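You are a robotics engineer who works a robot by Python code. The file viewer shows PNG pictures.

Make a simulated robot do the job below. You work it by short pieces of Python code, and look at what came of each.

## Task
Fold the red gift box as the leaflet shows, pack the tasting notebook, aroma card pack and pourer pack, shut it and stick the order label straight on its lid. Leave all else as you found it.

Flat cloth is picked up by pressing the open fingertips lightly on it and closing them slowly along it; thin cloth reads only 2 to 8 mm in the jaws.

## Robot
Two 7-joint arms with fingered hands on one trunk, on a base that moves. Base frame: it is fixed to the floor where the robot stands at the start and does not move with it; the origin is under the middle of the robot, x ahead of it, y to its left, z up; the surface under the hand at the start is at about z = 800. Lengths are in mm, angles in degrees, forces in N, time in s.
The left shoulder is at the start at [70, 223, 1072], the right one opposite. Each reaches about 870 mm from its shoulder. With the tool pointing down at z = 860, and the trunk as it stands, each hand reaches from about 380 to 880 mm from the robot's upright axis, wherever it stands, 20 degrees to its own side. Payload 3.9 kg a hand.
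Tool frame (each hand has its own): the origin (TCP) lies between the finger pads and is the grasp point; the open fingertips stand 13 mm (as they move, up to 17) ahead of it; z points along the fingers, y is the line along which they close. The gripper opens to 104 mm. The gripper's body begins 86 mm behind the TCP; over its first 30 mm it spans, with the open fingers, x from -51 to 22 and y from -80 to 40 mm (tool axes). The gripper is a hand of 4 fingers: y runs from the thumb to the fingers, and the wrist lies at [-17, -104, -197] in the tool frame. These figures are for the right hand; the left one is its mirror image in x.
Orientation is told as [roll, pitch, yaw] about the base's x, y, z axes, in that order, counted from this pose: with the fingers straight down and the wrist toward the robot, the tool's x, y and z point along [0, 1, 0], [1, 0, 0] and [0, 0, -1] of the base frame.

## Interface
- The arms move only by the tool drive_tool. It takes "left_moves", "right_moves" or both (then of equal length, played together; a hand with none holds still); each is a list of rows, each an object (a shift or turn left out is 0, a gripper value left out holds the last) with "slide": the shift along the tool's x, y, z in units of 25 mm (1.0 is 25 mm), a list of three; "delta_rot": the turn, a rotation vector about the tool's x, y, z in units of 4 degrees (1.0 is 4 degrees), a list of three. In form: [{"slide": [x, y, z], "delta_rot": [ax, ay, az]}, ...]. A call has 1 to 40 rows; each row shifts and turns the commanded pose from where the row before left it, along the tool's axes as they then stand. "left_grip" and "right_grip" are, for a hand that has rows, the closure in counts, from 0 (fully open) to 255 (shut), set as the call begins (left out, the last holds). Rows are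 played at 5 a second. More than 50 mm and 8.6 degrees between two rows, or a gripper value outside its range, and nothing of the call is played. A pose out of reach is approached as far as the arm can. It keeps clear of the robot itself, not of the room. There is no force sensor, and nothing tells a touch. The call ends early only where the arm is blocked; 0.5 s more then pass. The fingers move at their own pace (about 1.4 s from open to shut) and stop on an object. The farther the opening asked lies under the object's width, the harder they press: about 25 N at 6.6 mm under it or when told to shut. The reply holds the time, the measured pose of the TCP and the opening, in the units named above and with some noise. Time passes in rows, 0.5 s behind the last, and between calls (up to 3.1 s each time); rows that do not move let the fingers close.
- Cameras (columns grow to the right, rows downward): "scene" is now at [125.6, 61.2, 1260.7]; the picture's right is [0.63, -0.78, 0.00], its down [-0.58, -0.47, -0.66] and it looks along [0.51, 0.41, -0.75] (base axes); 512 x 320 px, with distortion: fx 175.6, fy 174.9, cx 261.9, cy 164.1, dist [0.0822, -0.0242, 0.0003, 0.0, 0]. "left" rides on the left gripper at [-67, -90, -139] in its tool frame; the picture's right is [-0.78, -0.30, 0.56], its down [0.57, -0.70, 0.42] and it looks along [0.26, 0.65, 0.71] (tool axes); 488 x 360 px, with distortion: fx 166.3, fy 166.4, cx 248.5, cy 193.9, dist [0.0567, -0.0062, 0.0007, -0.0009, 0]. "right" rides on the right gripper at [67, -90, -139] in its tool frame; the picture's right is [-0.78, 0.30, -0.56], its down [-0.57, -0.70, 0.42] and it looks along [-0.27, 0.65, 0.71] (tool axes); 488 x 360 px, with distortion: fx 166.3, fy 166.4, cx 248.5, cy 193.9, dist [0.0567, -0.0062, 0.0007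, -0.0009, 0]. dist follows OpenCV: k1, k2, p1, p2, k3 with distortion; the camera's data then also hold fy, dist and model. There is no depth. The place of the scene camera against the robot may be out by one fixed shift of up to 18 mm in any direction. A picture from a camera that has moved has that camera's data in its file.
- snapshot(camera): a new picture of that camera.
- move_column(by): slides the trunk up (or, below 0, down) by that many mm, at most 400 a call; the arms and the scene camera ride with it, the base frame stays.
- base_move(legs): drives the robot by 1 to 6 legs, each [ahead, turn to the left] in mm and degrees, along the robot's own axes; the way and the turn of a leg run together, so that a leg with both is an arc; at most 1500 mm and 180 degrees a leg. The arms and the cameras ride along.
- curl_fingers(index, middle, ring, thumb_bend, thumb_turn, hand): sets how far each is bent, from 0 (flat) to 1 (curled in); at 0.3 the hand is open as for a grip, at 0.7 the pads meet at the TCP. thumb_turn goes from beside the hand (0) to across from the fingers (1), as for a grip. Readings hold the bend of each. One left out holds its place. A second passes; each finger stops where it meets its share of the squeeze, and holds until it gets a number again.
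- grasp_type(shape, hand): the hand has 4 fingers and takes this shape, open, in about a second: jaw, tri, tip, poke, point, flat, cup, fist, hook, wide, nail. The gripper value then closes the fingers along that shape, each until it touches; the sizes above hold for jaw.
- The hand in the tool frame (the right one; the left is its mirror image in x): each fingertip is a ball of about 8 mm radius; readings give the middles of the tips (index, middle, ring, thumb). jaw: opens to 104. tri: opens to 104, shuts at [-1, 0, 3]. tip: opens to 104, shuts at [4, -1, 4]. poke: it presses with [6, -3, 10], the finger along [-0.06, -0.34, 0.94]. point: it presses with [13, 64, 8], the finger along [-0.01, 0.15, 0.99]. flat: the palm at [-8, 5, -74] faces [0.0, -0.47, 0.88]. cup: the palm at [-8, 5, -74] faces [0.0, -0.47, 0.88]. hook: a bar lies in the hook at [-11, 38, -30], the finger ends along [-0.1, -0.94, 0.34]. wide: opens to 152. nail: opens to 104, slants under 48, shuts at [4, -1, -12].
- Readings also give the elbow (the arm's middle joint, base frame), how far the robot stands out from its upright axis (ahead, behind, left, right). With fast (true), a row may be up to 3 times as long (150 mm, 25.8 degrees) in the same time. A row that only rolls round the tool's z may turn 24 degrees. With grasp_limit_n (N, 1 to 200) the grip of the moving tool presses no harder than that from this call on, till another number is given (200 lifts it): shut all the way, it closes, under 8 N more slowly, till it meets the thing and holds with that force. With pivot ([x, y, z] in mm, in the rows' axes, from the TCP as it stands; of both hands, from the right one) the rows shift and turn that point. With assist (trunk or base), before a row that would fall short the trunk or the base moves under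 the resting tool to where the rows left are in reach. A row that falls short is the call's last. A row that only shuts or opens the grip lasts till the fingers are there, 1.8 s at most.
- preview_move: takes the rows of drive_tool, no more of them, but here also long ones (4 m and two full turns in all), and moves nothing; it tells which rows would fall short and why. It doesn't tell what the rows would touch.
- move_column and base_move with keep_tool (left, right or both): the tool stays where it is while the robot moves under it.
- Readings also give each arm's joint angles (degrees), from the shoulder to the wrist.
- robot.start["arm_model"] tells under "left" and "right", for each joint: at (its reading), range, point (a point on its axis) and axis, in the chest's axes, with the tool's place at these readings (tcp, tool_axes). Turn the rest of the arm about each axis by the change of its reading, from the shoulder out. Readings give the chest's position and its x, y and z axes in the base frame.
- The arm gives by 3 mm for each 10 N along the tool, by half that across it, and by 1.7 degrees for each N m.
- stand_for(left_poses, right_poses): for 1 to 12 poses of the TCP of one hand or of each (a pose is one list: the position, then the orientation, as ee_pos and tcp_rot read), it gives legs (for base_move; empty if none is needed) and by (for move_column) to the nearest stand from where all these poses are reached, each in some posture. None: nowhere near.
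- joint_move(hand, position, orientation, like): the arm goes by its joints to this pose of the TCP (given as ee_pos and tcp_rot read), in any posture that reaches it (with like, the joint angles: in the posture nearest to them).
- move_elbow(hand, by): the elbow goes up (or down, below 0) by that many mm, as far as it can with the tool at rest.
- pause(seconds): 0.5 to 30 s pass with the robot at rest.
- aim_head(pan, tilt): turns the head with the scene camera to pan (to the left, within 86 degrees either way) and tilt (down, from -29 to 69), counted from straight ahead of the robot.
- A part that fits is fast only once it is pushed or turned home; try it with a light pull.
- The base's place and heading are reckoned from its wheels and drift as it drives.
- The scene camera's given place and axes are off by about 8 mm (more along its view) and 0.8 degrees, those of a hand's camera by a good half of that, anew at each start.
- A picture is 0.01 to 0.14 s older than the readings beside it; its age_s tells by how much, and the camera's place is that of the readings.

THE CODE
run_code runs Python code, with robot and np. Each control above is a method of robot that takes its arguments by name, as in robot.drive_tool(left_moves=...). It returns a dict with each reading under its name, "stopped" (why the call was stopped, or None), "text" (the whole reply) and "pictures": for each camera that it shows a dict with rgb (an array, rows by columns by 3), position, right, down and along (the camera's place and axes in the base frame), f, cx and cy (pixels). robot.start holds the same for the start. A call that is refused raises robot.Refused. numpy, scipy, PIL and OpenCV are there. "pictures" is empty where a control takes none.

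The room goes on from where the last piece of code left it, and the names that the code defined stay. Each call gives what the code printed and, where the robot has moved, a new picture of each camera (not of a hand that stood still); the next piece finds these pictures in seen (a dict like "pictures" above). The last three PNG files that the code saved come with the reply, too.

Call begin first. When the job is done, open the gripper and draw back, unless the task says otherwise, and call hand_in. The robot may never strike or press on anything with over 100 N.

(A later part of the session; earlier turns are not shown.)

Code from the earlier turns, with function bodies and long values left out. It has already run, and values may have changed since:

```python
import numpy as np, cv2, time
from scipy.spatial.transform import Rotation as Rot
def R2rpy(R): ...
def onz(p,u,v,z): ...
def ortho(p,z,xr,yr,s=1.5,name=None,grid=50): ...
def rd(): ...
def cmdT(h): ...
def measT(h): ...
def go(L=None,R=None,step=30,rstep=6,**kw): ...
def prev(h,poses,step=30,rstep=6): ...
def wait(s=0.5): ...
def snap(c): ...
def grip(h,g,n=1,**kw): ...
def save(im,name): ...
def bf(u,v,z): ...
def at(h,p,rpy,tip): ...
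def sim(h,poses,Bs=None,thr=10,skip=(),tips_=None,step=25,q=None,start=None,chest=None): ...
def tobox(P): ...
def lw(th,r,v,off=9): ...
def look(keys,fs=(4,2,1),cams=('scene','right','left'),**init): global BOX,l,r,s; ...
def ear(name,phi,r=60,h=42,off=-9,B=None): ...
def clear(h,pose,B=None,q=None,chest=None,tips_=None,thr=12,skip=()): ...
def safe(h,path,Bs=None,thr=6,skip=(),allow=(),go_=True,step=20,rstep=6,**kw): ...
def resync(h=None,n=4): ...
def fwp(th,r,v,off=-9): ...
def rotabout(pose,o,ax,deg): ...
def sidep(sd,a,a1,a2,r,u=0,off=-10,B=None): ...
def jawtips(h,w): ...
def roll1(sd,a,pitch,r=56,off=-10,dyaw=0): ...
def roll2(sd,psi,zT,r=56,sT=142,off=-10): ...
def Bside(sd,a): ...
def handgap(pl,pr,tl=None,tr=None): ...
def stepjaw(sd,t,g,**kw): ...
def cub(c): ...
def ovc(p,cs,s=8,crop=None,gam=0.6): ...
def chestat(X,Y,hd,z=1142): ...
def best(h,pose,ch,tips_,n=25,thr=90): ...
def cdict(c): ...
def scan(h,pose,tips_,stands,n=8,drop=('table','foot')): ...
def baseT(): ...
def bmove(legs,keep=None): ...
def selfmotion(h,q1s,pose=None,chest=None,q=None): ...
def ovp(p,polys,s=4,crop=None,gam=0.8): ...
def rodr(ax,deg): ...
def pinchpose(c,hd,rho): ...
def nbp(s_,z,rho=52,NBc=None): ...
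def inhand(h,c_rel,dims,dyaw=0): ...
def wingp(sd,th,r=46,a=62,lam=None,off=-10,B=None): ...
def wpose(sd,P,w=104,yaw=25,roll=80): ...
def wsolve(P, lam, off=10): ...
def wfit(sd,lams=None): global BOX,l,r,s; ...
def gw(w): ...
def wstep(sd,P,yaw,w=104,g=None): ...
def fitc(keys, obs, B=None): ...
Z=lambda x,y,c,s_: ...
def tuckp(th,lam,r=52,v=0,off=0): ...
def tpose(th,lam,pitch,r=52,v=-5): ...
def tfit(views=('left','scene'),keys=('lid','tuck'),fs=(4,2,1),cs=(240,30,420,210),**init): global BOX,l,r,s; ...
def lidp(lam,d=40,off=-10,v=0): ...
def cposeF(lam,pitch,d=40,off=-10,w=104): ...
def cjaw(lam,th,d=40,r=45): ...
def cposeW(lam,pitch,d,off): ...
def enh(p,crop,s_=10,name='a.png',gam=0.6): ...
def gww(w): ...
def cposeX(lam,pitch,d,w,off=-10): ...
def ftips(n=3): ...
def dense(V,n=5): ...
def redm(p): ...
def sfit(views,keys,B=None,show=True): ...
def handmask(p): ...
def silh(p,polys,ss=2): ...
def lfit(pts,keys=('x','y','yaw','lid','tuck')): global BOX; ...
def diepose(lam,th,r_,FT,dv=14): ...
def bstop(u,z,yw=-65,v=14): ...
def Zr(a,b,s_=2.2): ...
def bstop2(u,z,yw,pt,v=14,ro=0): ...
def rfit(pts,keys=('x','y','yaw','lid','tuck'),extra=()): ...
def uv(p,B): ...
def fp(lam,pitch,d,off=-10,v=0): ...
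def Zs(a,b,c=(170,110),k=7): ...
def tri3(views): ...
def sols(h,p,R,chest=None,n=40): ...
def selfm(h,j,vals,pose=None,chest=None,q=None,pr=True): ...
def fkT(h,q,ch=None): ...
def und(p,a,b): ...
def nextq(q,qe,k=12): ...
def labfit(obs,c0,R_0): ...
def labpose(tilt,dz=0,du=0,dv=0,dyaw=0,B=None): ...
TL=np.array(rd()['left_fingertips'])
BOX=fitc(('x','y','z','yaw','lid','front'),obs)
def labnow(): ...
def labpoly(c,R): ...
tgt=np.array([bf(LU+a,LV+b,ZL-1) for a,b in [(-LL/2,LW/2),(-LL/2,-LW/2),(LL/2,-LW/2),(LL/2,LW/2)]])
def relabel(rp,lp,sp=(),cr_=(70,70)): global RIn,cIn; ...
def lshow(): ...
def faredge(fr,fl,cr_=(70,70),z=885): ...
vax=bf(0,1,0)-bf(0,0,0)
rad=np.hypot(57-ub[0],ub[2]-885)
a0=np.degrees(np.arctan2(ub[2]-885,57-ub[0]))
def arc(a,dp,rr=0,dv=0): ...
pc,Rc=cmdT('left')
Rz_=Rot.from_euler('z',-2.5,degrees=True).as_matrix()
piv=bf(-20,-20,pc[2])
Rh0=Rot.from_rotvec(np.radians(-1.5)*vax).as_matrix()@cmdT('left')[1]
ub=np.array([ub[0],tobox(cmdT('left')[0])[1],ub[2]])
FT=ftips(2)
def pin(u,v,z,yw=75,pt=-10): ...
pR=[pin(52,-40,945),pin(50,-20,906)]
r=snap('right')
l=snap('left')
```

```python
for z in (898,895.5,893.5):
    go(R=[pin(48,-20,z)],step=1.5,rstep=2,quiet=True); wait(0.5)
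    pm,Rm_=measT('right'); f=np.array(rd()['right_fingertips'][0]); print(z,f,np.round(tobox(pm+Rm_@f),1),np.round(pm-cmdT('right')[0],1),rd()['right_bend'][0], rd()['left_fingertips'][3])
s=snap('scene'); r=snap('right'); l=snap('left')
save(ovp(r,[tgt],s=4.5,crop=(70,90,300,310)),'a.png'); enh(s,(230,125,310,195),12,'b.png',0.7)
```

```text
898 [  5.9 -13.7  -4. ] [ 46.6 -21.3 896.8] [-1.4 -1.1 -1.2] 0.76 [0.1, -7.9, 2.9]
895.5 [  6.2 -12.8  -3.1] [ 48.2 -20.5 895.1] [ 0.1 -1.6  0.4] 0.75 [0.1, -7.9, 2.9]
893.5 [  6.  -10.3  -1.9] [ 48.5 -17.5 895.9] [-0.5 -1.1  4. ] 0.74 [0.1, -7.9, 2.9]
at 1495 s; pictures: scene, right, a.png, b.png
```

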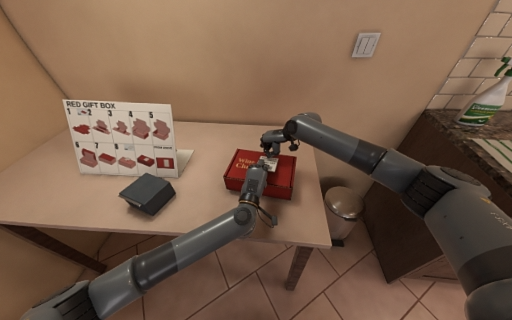

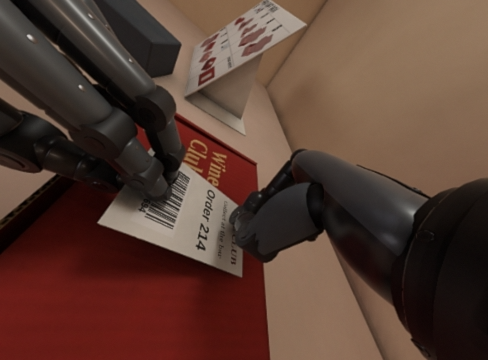

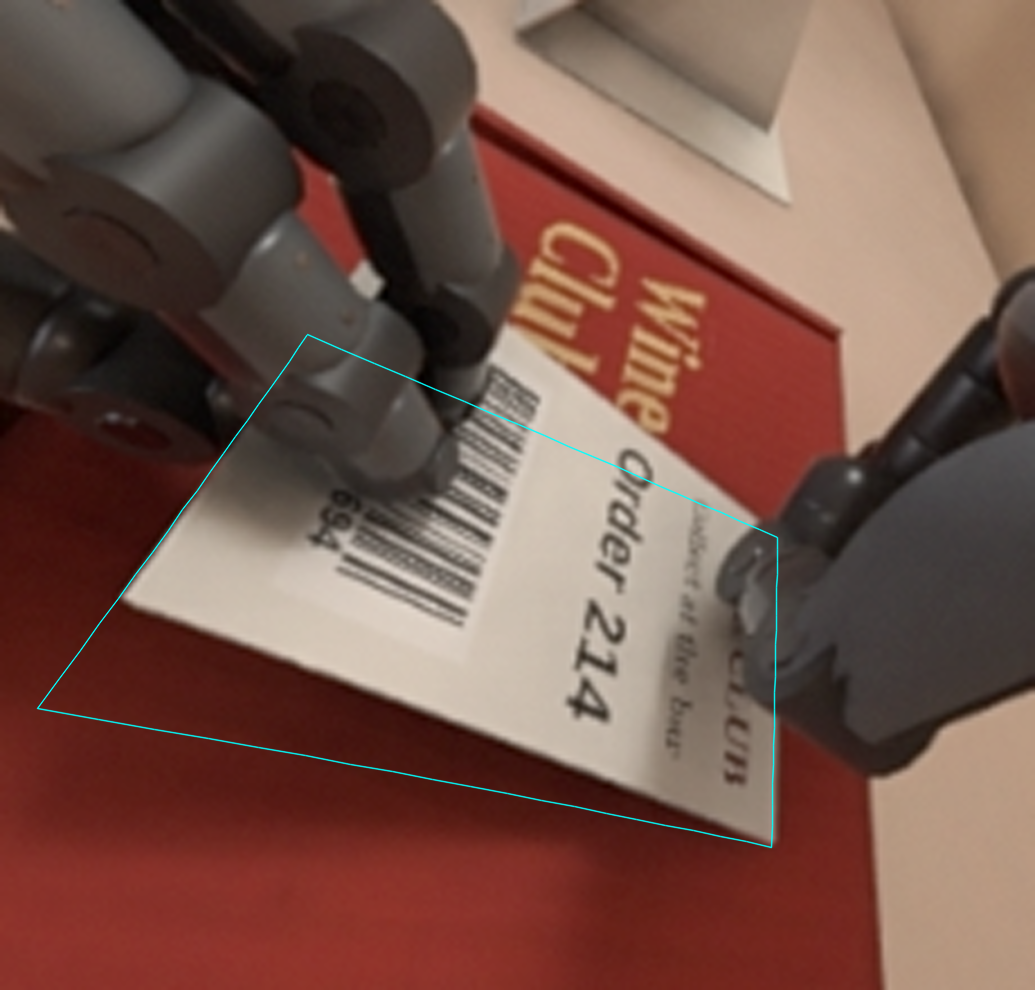

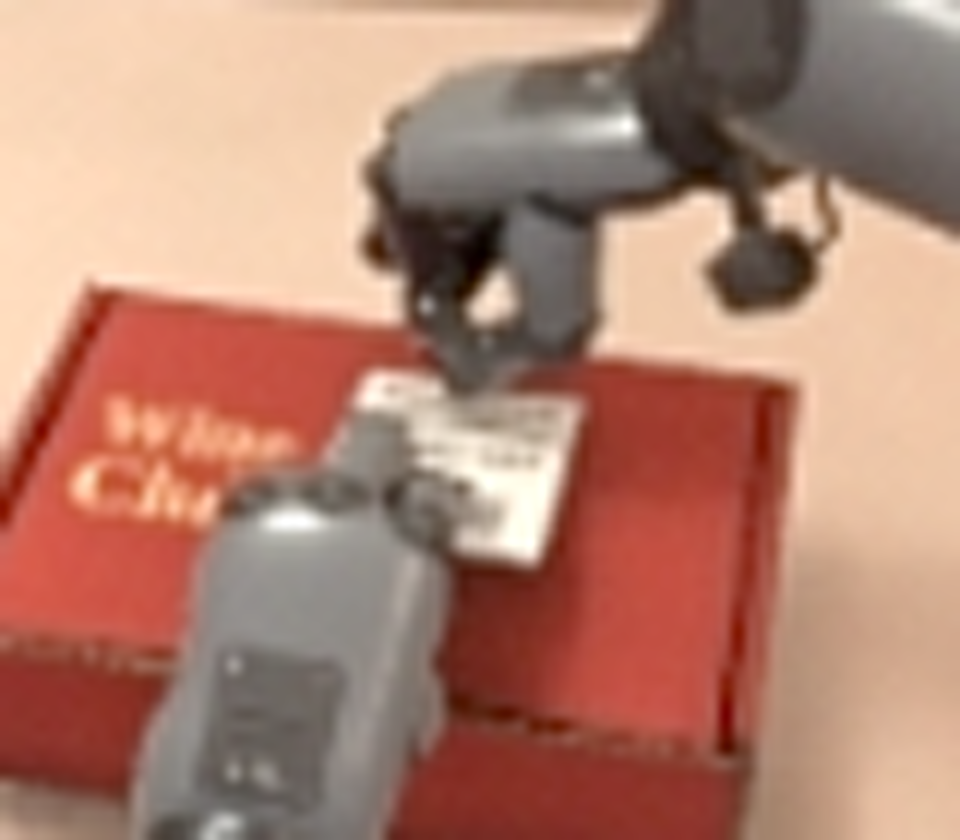

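```python
grip('left',228); print(rd()['left_fingertips'],rd()['left_gripper_width'])
TL2=np.array(rd()['left_fingertips']); print(clear('left',cmdT('left'),tips_=TL2,thr=20))
pm,Rm_=measT('right'); print(np.round(pm-cmdT('right')[0],1),rd()['right_fingertips'][0])
s=snap('scene'); r=snap('right'); l=snap('left')
save(ovp(r,[tgt],s=4.5,crop=(70,90,300,310)),'a.png'); enh(l,(190,130,400,310),5,'b.png',0.5)
```

```text
[[-7.8, 13.7, 4.5], [10.9, 12.6, 3.5], [30.3, -8.0, -53.2], [0.3, -18.7, 3.4]] 14.8
['thumb-front 6', 'thumb-lid 8', 'thumb-tuck 9']
[-1.2 -2.5  3.3] [6.0, -10.3, -1.9]
at 1496 s; pictures: scene, left, a.png, b.png
```

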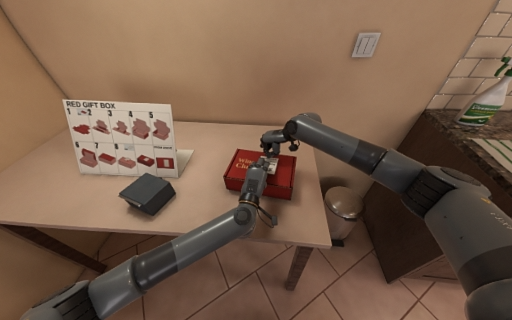

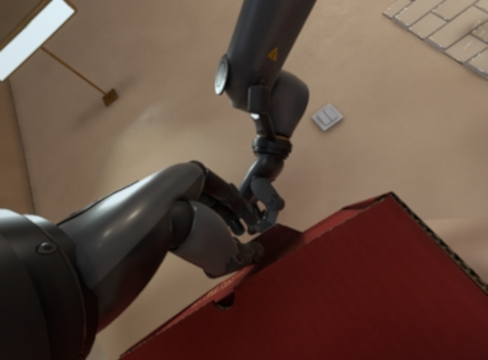

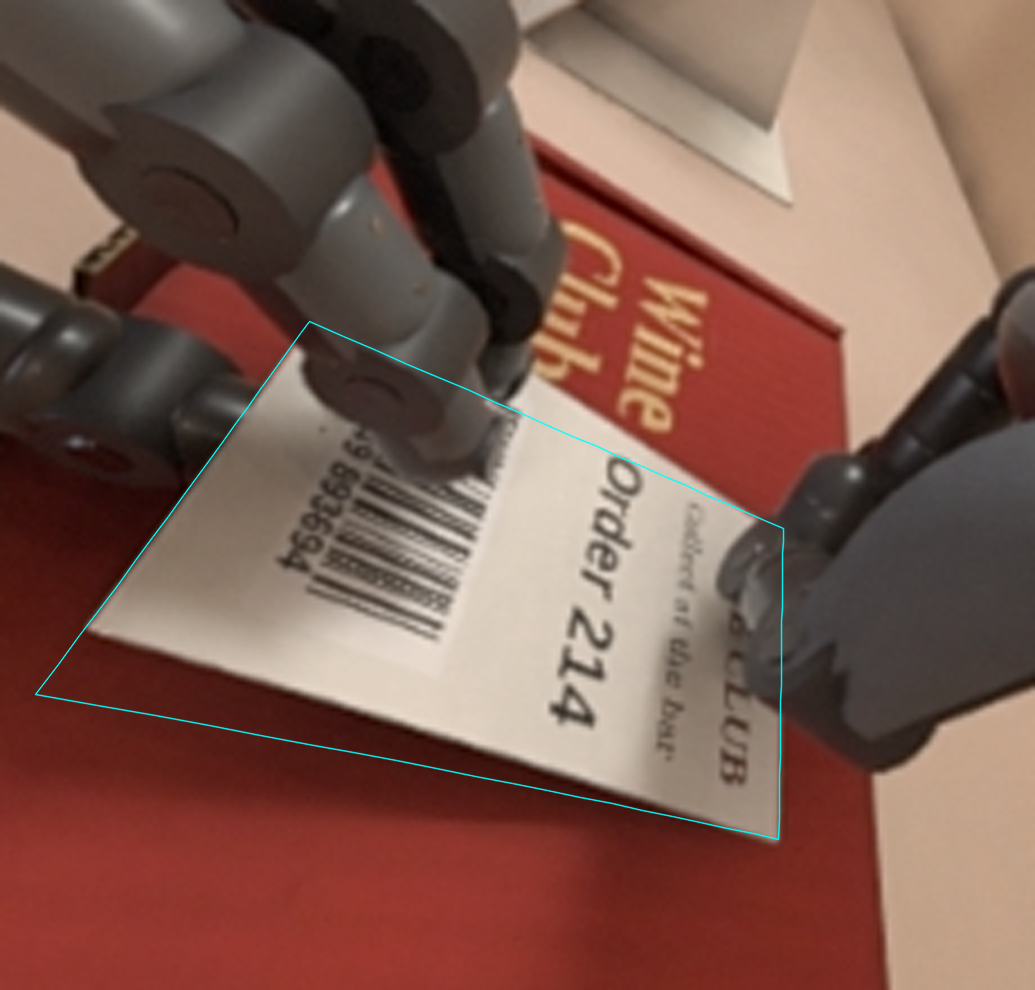

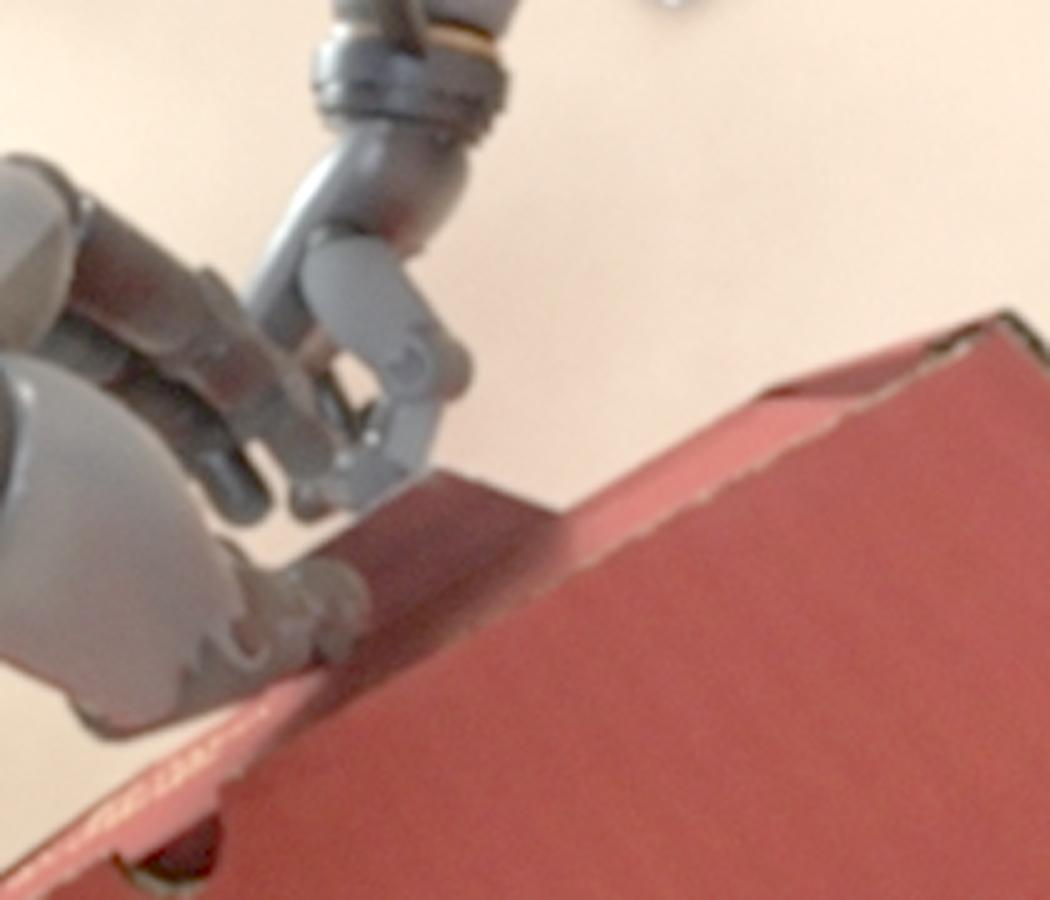

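```python
uax=bf(1,0,0)-bf(0,0,0)
pc,Rc=cmdT('left')
go(L=[(pc-35*uax+[0,0,1],Rc)],step=1.5); wait(0.5)
pm,Rm_=measT('right'); print(np.round(pm-cmdT('right')[0],1),rd()['right_fingertips'][0])
s=snap('scene'); r=snap('right'); l=snap('left')
save(ovp(r,[tgt],s=4.2,crop=(55,90,300,310)),'a.png'); enh(l,(190,130,400,310),5,'b.png',0.5); enh(s,(215,130,305,205),11,'c.png',0.8)
```

```text
left T pos [501.6 -79.6 914.9] rpy [  0.7 -65.8  -6.1] err [ 0.3 -0.6 -2.3] 0.3deg w 10.4 q [30, 31, -62, 109, 116, 50, -83]
[-1.6 -1.1  0.3] [6.2, -7.2, -0.2]
at 1502 s; pictures: scene, left, a.png, b.png, c.png
```

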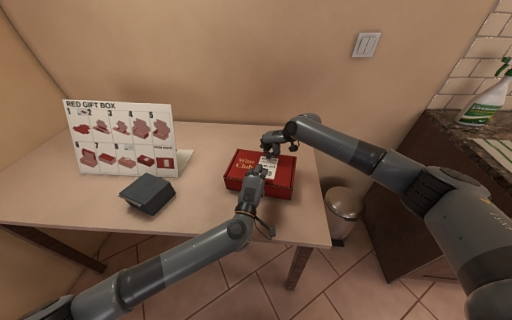

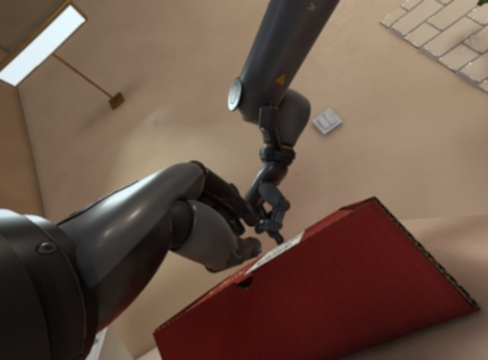

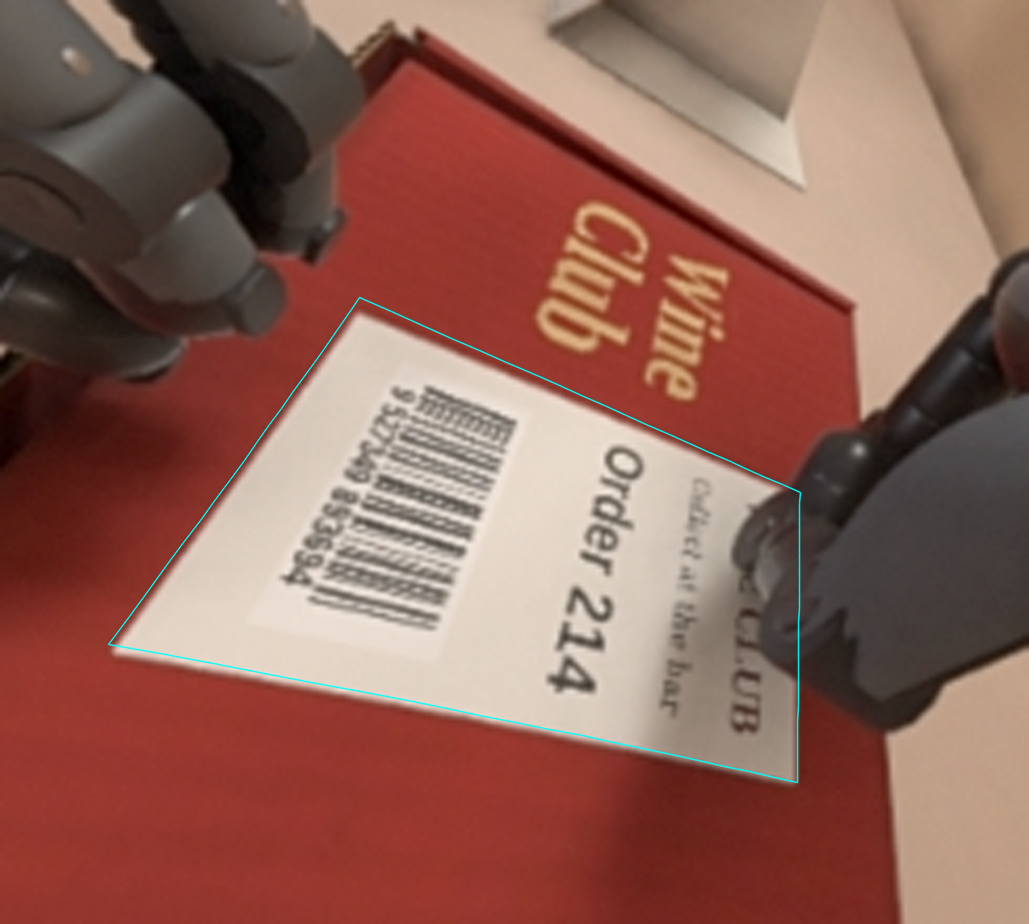

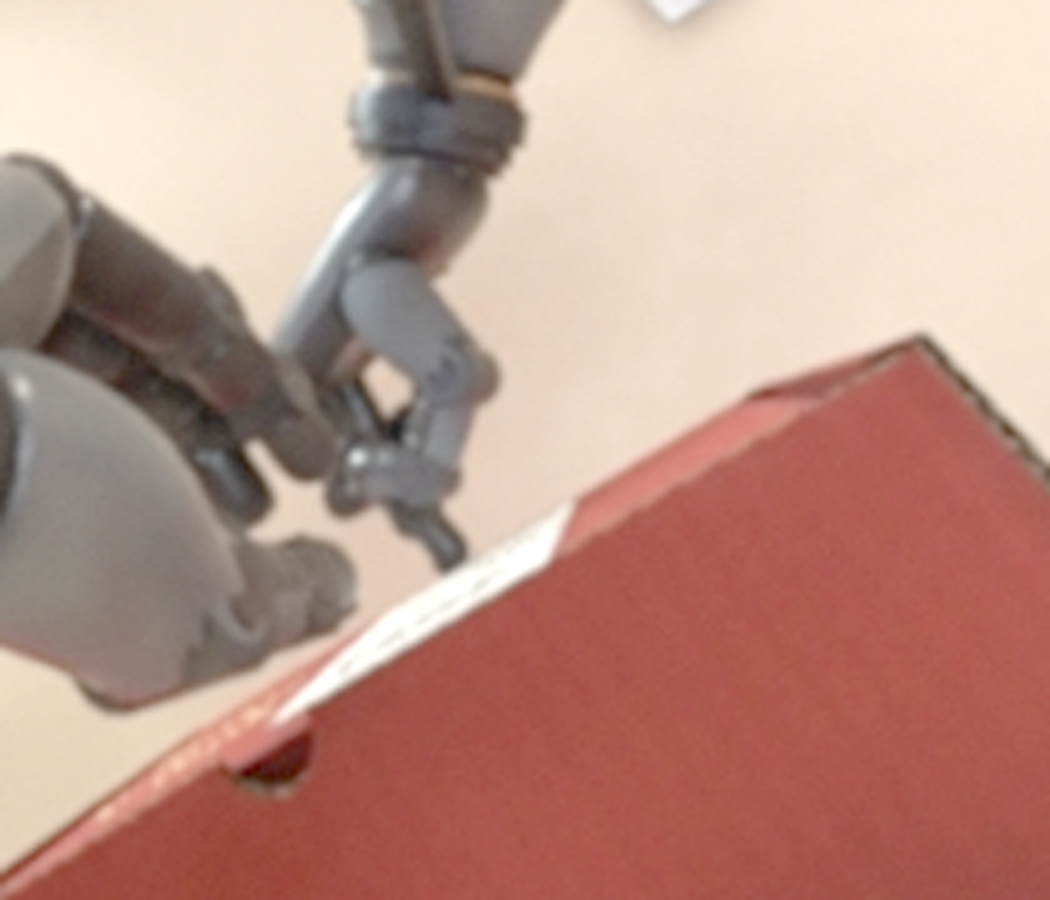

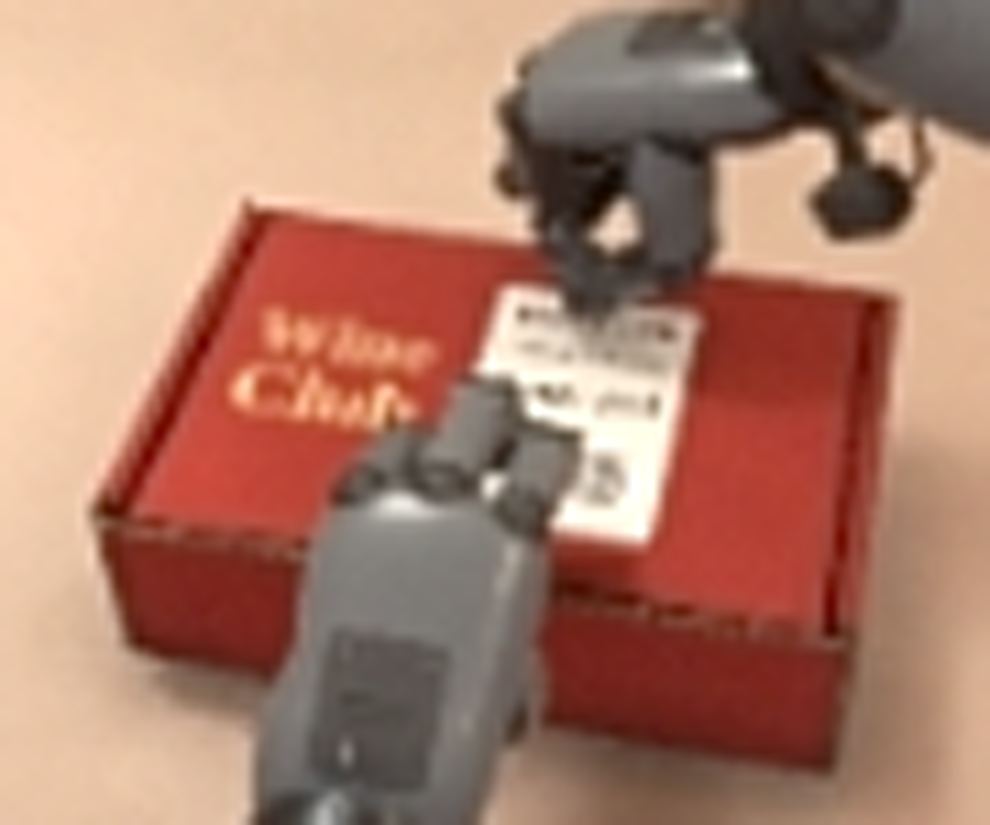

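```python
def force():
    A=[]
    for i in range(2):
        wait(0.5); pm,Rm_=measT('right'); A.append(np.r_[pm-cmdT('right')[0],tobox(pm+Rm_@np.array(rd()['right_fingertips'][0]))])
    return np.round(np.mean(A,0),1)
pr_,Rr_=cmdT('right'); go(R=[(pr_-[0,0,2.5],Rr_)],step=1,quiet=True); print(force(),rd()['right_fingertips'][0])
pc,Rc=cmdT('left')
pL=[(pc-15*uax+[0,0,25],Rc),(np.array([480,40,1000.]),Rc),(np.array([440,170,1020.]),Rc)]
sim('left',pL,thr=20,tips_=TL2); print(prev('left',pL), [round(handgap(p,cmdT('right'),TL2,FT)) for p in pL])
go(L=pL[:1],step=6); go(L=pL[1:],step=15)
go(R=[(pr_+[0,0,14],Rr_)],step=3,quiet=True); print(force(),rd()['right_fingertips'][0])
r=snap('right'); save(ovp(r,[tgt],s=4.2,crop=(55,90,300,310)),'a.png')
```

```text
[ -1.6  -1.    2.7  48.  -14.2 891. ] [6.2, -7.2, -0.2]
  0 [29, 34, -61, 116, 120, 51, -88] ikerr 0 elb [50, 233, 972] {'thumb-front': 19}
  1 [28, 56, -49, 127, 132, 44, -82] ikerr 0 elb [5, 312, 1040] {}
  2 [16, 78, -37, 131, 123, 38, -57] ikerr 0 elb [-80, 352, 1119] {}
every row is in reach
left fingertips at the last pose, as now bent (base frame): [[373.0, 298.0, 1029.0], [368.0, 317.0, 1028.0], [304.0, 321.0, 1033.0], [359.0, 303.0, 1004.0]] [78, 152, 270]
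left T pos [484.6 -77.3 938.9] rpy [  0.7 -65.8  -6. ] err [-1.7  0.6 -3.3] 0.2deg w 10.4 q [29, 34, -61, 116, 120, 51, -88]
left T pos [ 440.   170.4 1018.9] rpy [  0.8 -65.8  -6.2] err [-0.   0.4 -1.1] 0.3deg w 10.4 q [16, 78, -38, 131, 123, 38, -57]
[-5.000e-01 -7.000e-01 -1.300e+00  4.770e+01 -1.900e+01  9.042e+02] [6.2, -12.3, -1.8]
at 1513 s; pictures: scene, right, left, a.png
```

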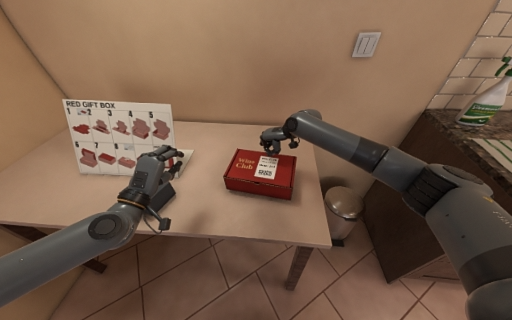

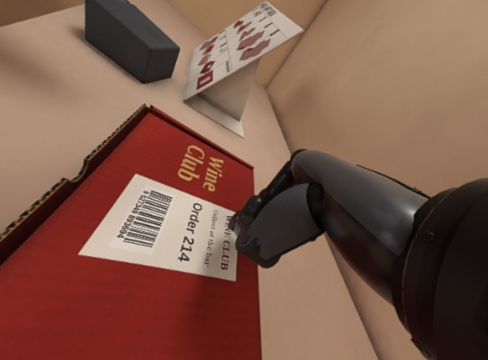

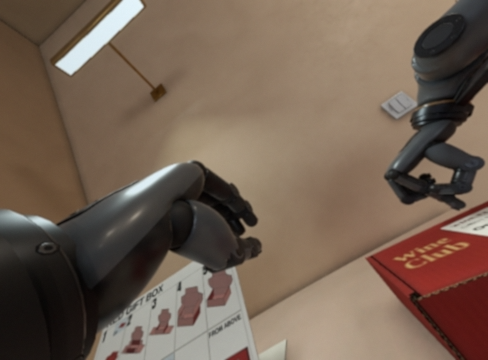

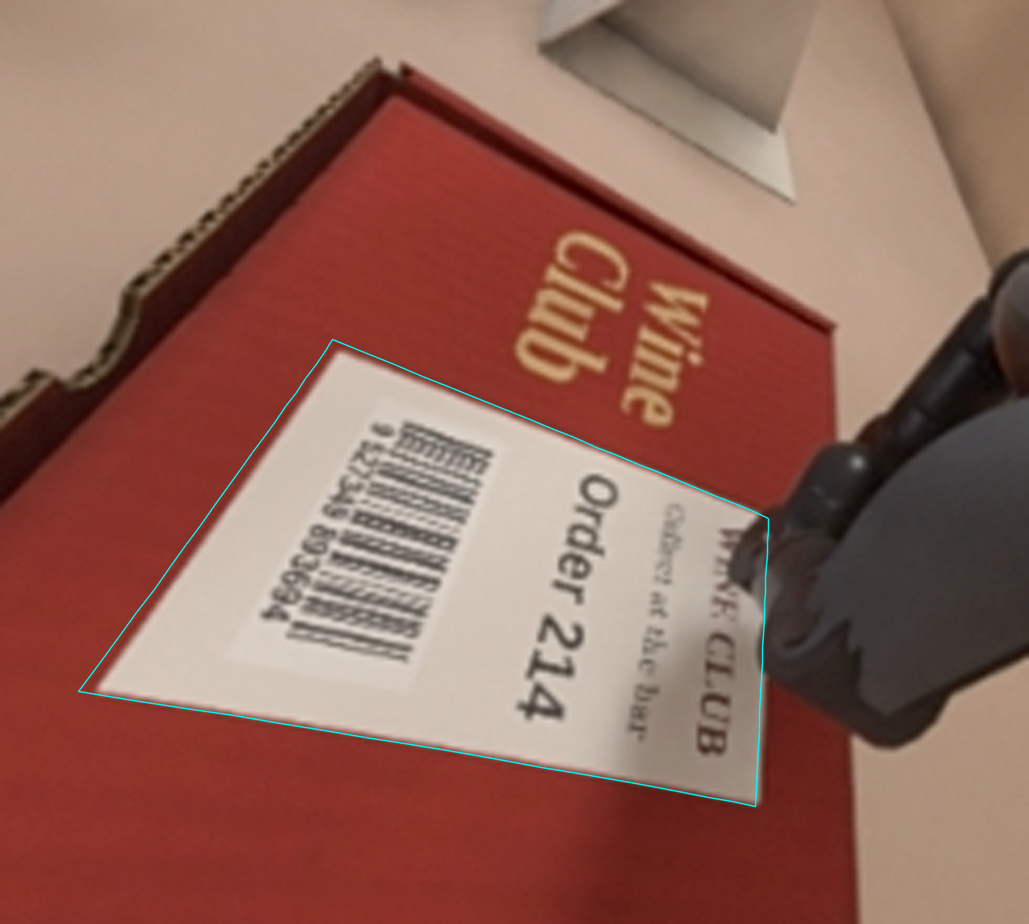

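```python
np.set_printoptions(suppress=True)
FT=ftips(2); print(np.round(FT[0],1))
ztop=lambda u: 884.5-(57-u)*np.tan(np.radians(2.4))
pts=[(0,-20),(-44,-20),(-44,7),(-44,-47),(0,-47),(44,-47),(44,7),(0,7)]
print(prev('right',[pin(u,v,ztop(u)+15) for u,v in pts]))
for u,v in pts[:2]:
    z=ztop(u)+8
    go(R=[pin(u,v,z+14)],step=10,quiet=True); resync('right')
    go(R=[pin(u,v,z+4)],step=4,quiet=True); go(R=[pin(u,v,z-3.5)],step=1.5,quiet=True); print(u,v,force(),rd()['right_fingertips'][0])
    go(R=[pin(u,v,z+14)],step=4,quiet=True)
s=snap('scene'); r=snap('right'); l=snap('left')
enh(r,(60,60,400,330),3,'a.png',0.8); enh(s,(215,130,305,205),11,'c.png',0.8)
```

```text
[  6.2 -12.3  -1.8]
every row is in reach
right fingertips at the last pose, as now bent (base frame): [[567.0, 134.0, 897.0], [584.0, 134.0, 941.0], [603.0, 130.0, 949.0], [556.0, 138.0, 930.0]]
0 -20 [ -0.8  -0.9   3.8   0.2 -18.4 890. ] [6.6, -8.7, -0.9]
-44 -20 [ -0.5  -2.9   5.3 -42.7 -18.6 888.8] [6.1, -6.5, 0.9]
at 1532 s; pictures: scene, right, a.png, c.png
```

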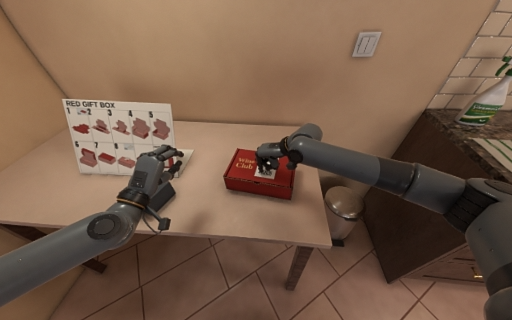

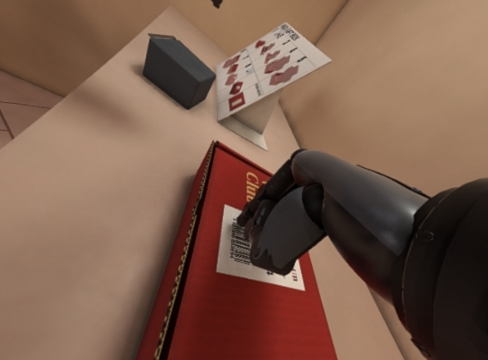

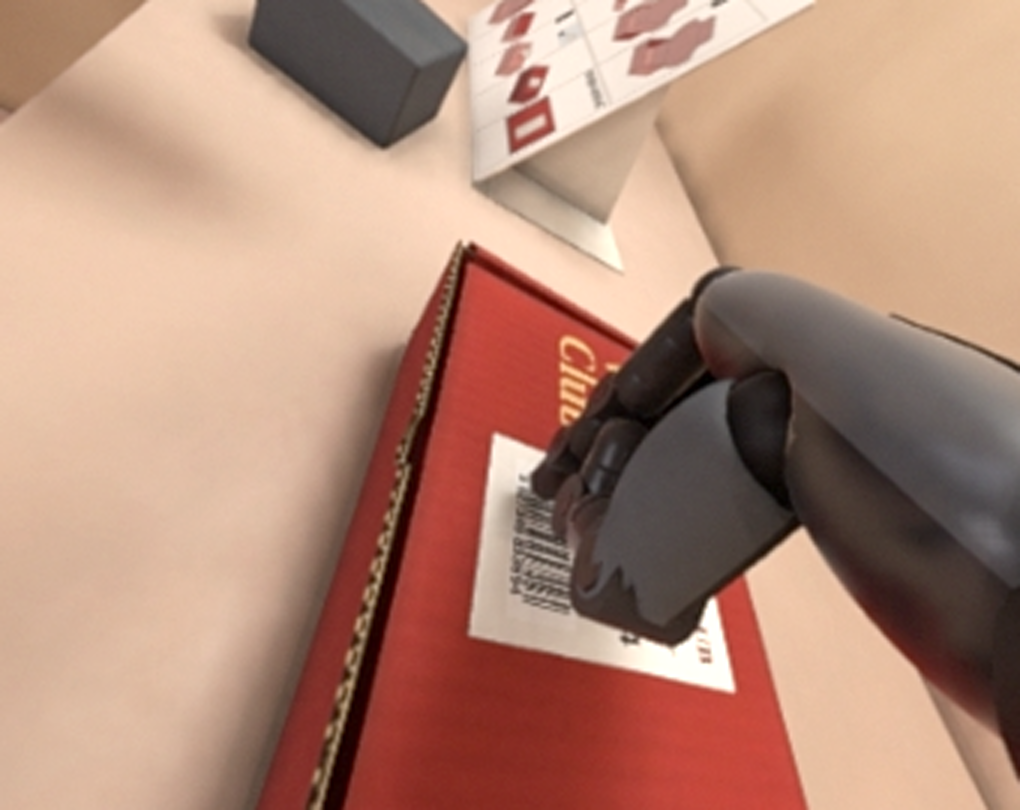

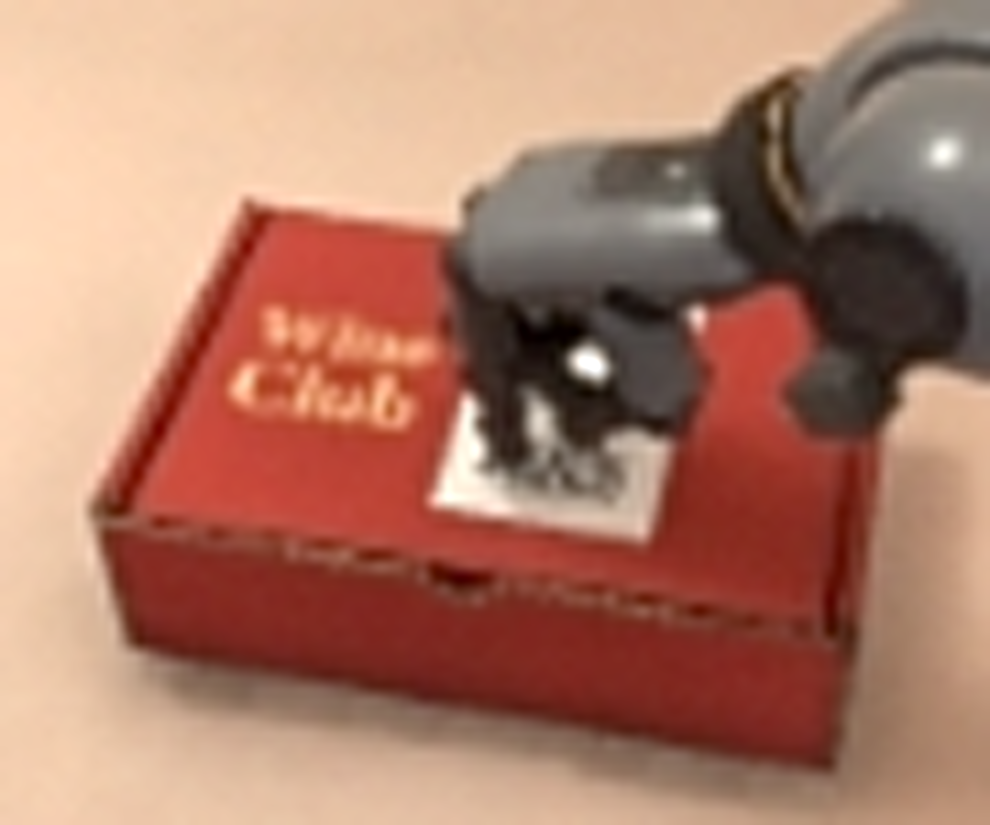

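```python
for u,v in pts[2:]:
    z=ztop(u)+8
    FT=np.array(rd()['right_fingertips'])
    go(R=[pin(u,v,z+14)],step=10,quiet=True); resync('right'); FT=np.array(rd()['right_fingertips'])
    go(R=[pin(u,v,z+4)],step=4,quiet=True); go(R=[pin(u,v,z-2.5)],step=1.5,quiet=True); print(u,v,force(),FT[0],rd()['right_fingertips'][0])
    go(R=[pin(u,v,z+14)],step=4,quiet=True)
go(R=[pin(40,-100,985,70,5)],step=14,rstep=4)
s=snap('scene'); r=snap('right'); l=snap('left')
enh(r,(60,60,300,300),4,'a.png',0.8); ortho(r,883,(470,690),(-210,90),4,'c.png',grid=1000)
```

```text
-44 7 [  0.9   0.8   1.3 -44.    8.2 886.8] [ 6.5 -0.1  3.3] [7.0, 0.5, 3.9]
-44 -47 [ -0.2   0.3   2.5 -44.2 -46.8 888.3] [7.  0.5 3.9] [7.0, 0.5, 3.9]
0 -47 [  0.1   1.9   1.4  -0.2 -46.3 889.1] [7.  0.5 3.9] [6.8, -1.9, 3.2]
44 -47 [  0.9   1.2   2.1  44.8 -45.7 891.6] [7.2 0.1 3.1] [7.2, 0.1, 3.1]
44 7 [ -0.9  -0.8   1.3  43.1   6.1 890.8] [7.2 0.1 3.1] [7.2, 0.1, 3.1]
0 7 [  0.9  -0.5   3.2   1.    6.6 890.8] [7.2 0.1 3.1] [7.2, 0.1, 3.1]
right T pos [ 619.1 -172.6  987.7] rpy [ 0.3  4.9 65.6] err [ 0.8 -2.5 -0.4] 0.3deg w 0.0 q [64, 60, -53, 88, 90, -65, -12]
at 1582 s; pictures: scene, right, a.png, c.png
```

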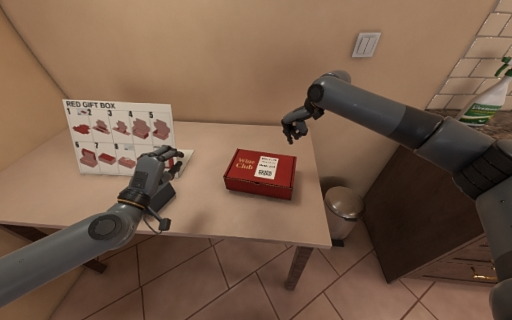

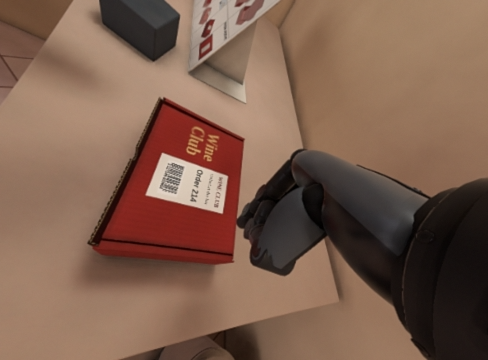

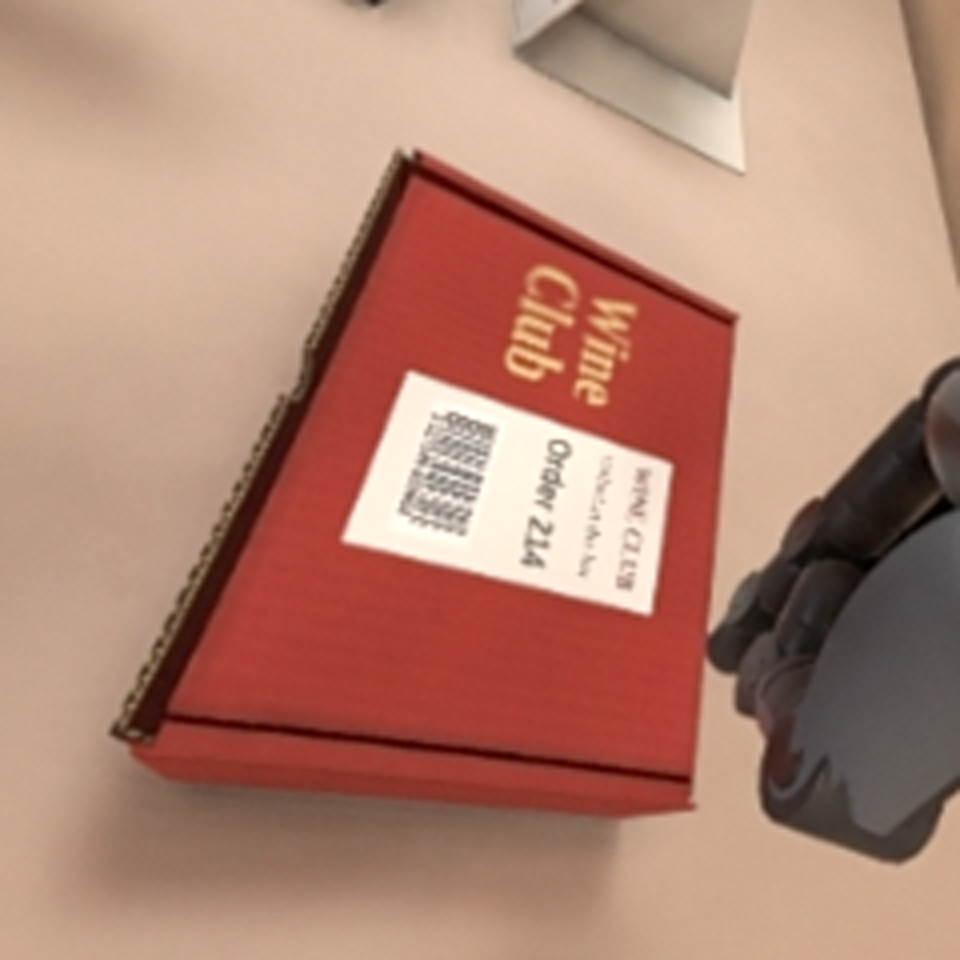

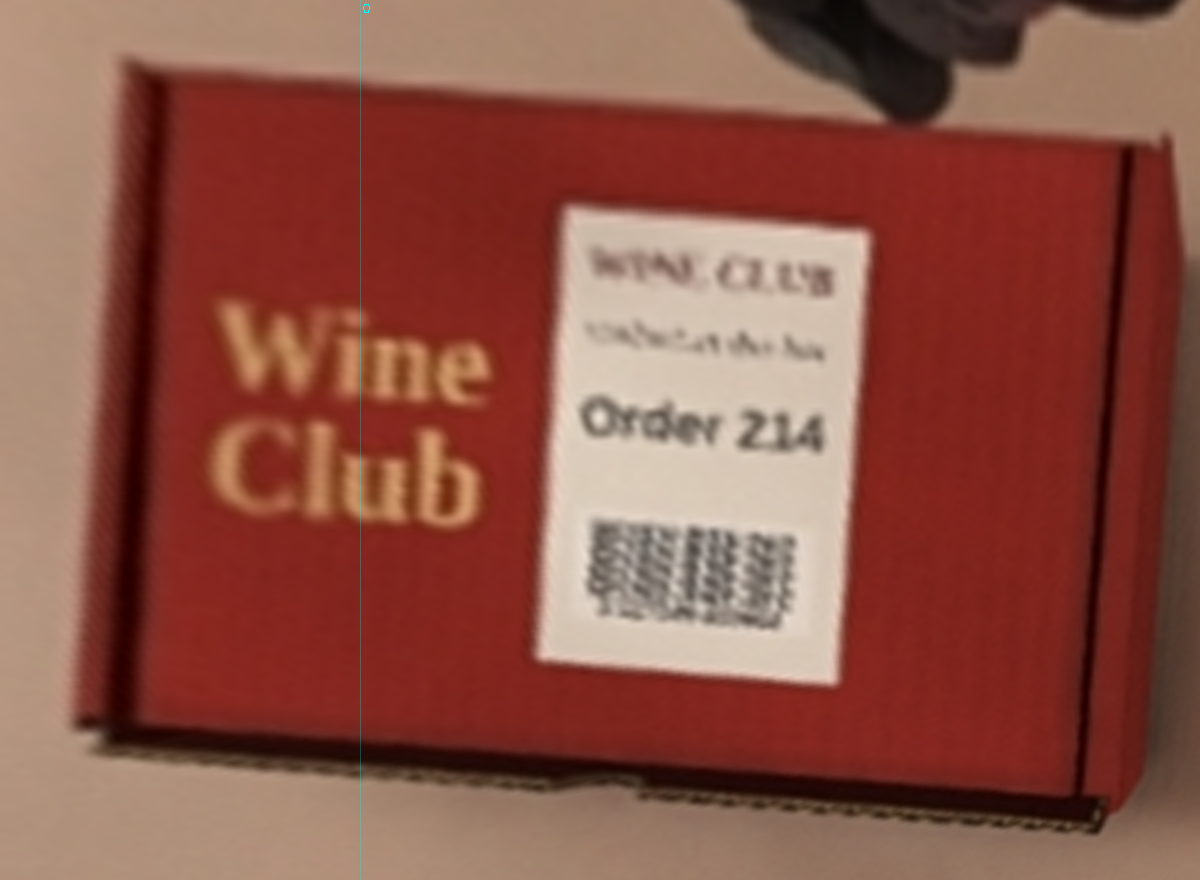

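```python
r_before=r
u,v=0,-20; z=ztop(u)+8
go(R=[pin(u,v,z+40),pin(u,v,z+12)],step=12,rstep=4,quiet=True); resync('right'); FT=np.array(rd()['right_fingertips'])
go(R=[pin(u,v,z+4)],step=4,quiet=True); go(R=[pin(u,v,z-2)],step=1.5,quiet=True); print(force())
go(R=[pin(u-8,v,z-2.3)],step=1,quiet=True); print(force())
pr_,Rr_=cmdT('right'); go(R=[(pr_+[0,0,15],Rr_)],step=4,quiet=True)
go(R=[pin(40,-100,985,70,5)],step=14,rstep=4)
s=snap('scene'); r=snap('right')
ortho(r,883,(470,690),(-210,90),4,'c.png',grid=1000)
```

```text
[  0.5   2.    1.1   0.3 -18.  889.2]
[  0.6   2.4   0.7  -7.5 -17.1 888.6]
right T pos [ 619.1 -166.1  989.7] rpy [ 0.2  4.9 65.7] err [0.8 3.9 1.6] 0.2deg w 0.0 q [63, 59, -52, 88, 89, -66, -12]
at 1597 s; pictures: scene, right, c.png
```

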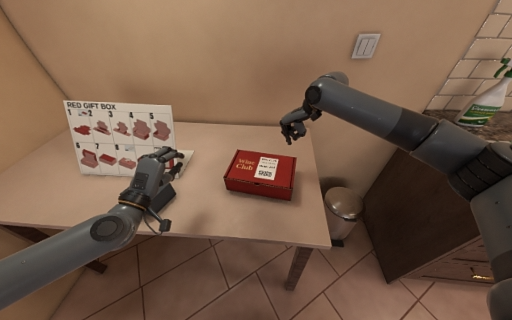

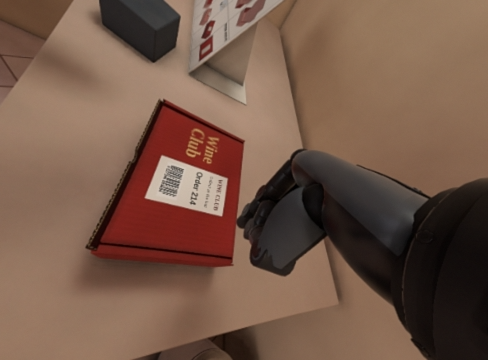

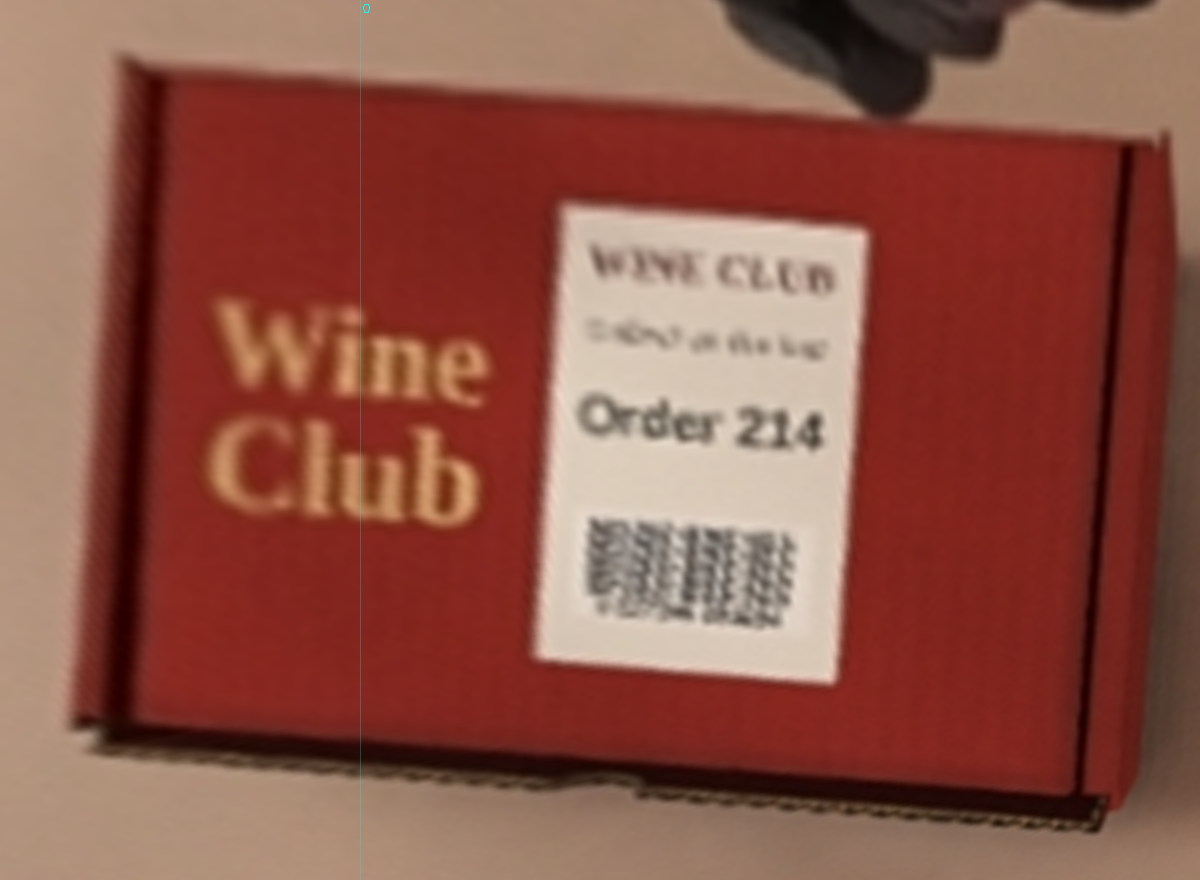

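```python
u,v=0,-20; z=ztop(u)+8
go(R=[pin(u,v,z+40),pin(u,v,z+12)],step=12,rstep=4,quiet=True); resync('right'); FT=np.array(rd()['right_fingertips'])
go(R=[pin(u,v,z+4)],step=4,quiet=True); go(R=[pin(u,v,z-4.5)],step=1.5,quiet=True); print(force())
go(R=[pin(u-9,v,z-4.8)],step=1,quiet=True); print(force())
pr_,Rr_=cmdT('right'); go(R=[(pr_+[0,0,18],Rr_)],step=4,quiet=True)
go(R=[pin(40,-100,985,70,5)],step=14,rstep=4)
s=snap('scene'); r=snap('right')
ortho(r,883,(470,690),(-210,90),4,'c.png',grid=1000)
```

```text
[  1.1   2.    3.1   0.4 -19.6 890.2]
[  2.7   1.4   3.7  -7.  -18.8 890. ]
right T pos [ 619.6 -168.5  989. ] rpy [-0.1  4.8 65.8] err [1.8 1.5 0.2] 0.3deg w 0.0 q [63, 59, -51, 88, 89, -66, -12]
at 1612 s; pictures: scene, c.png
```

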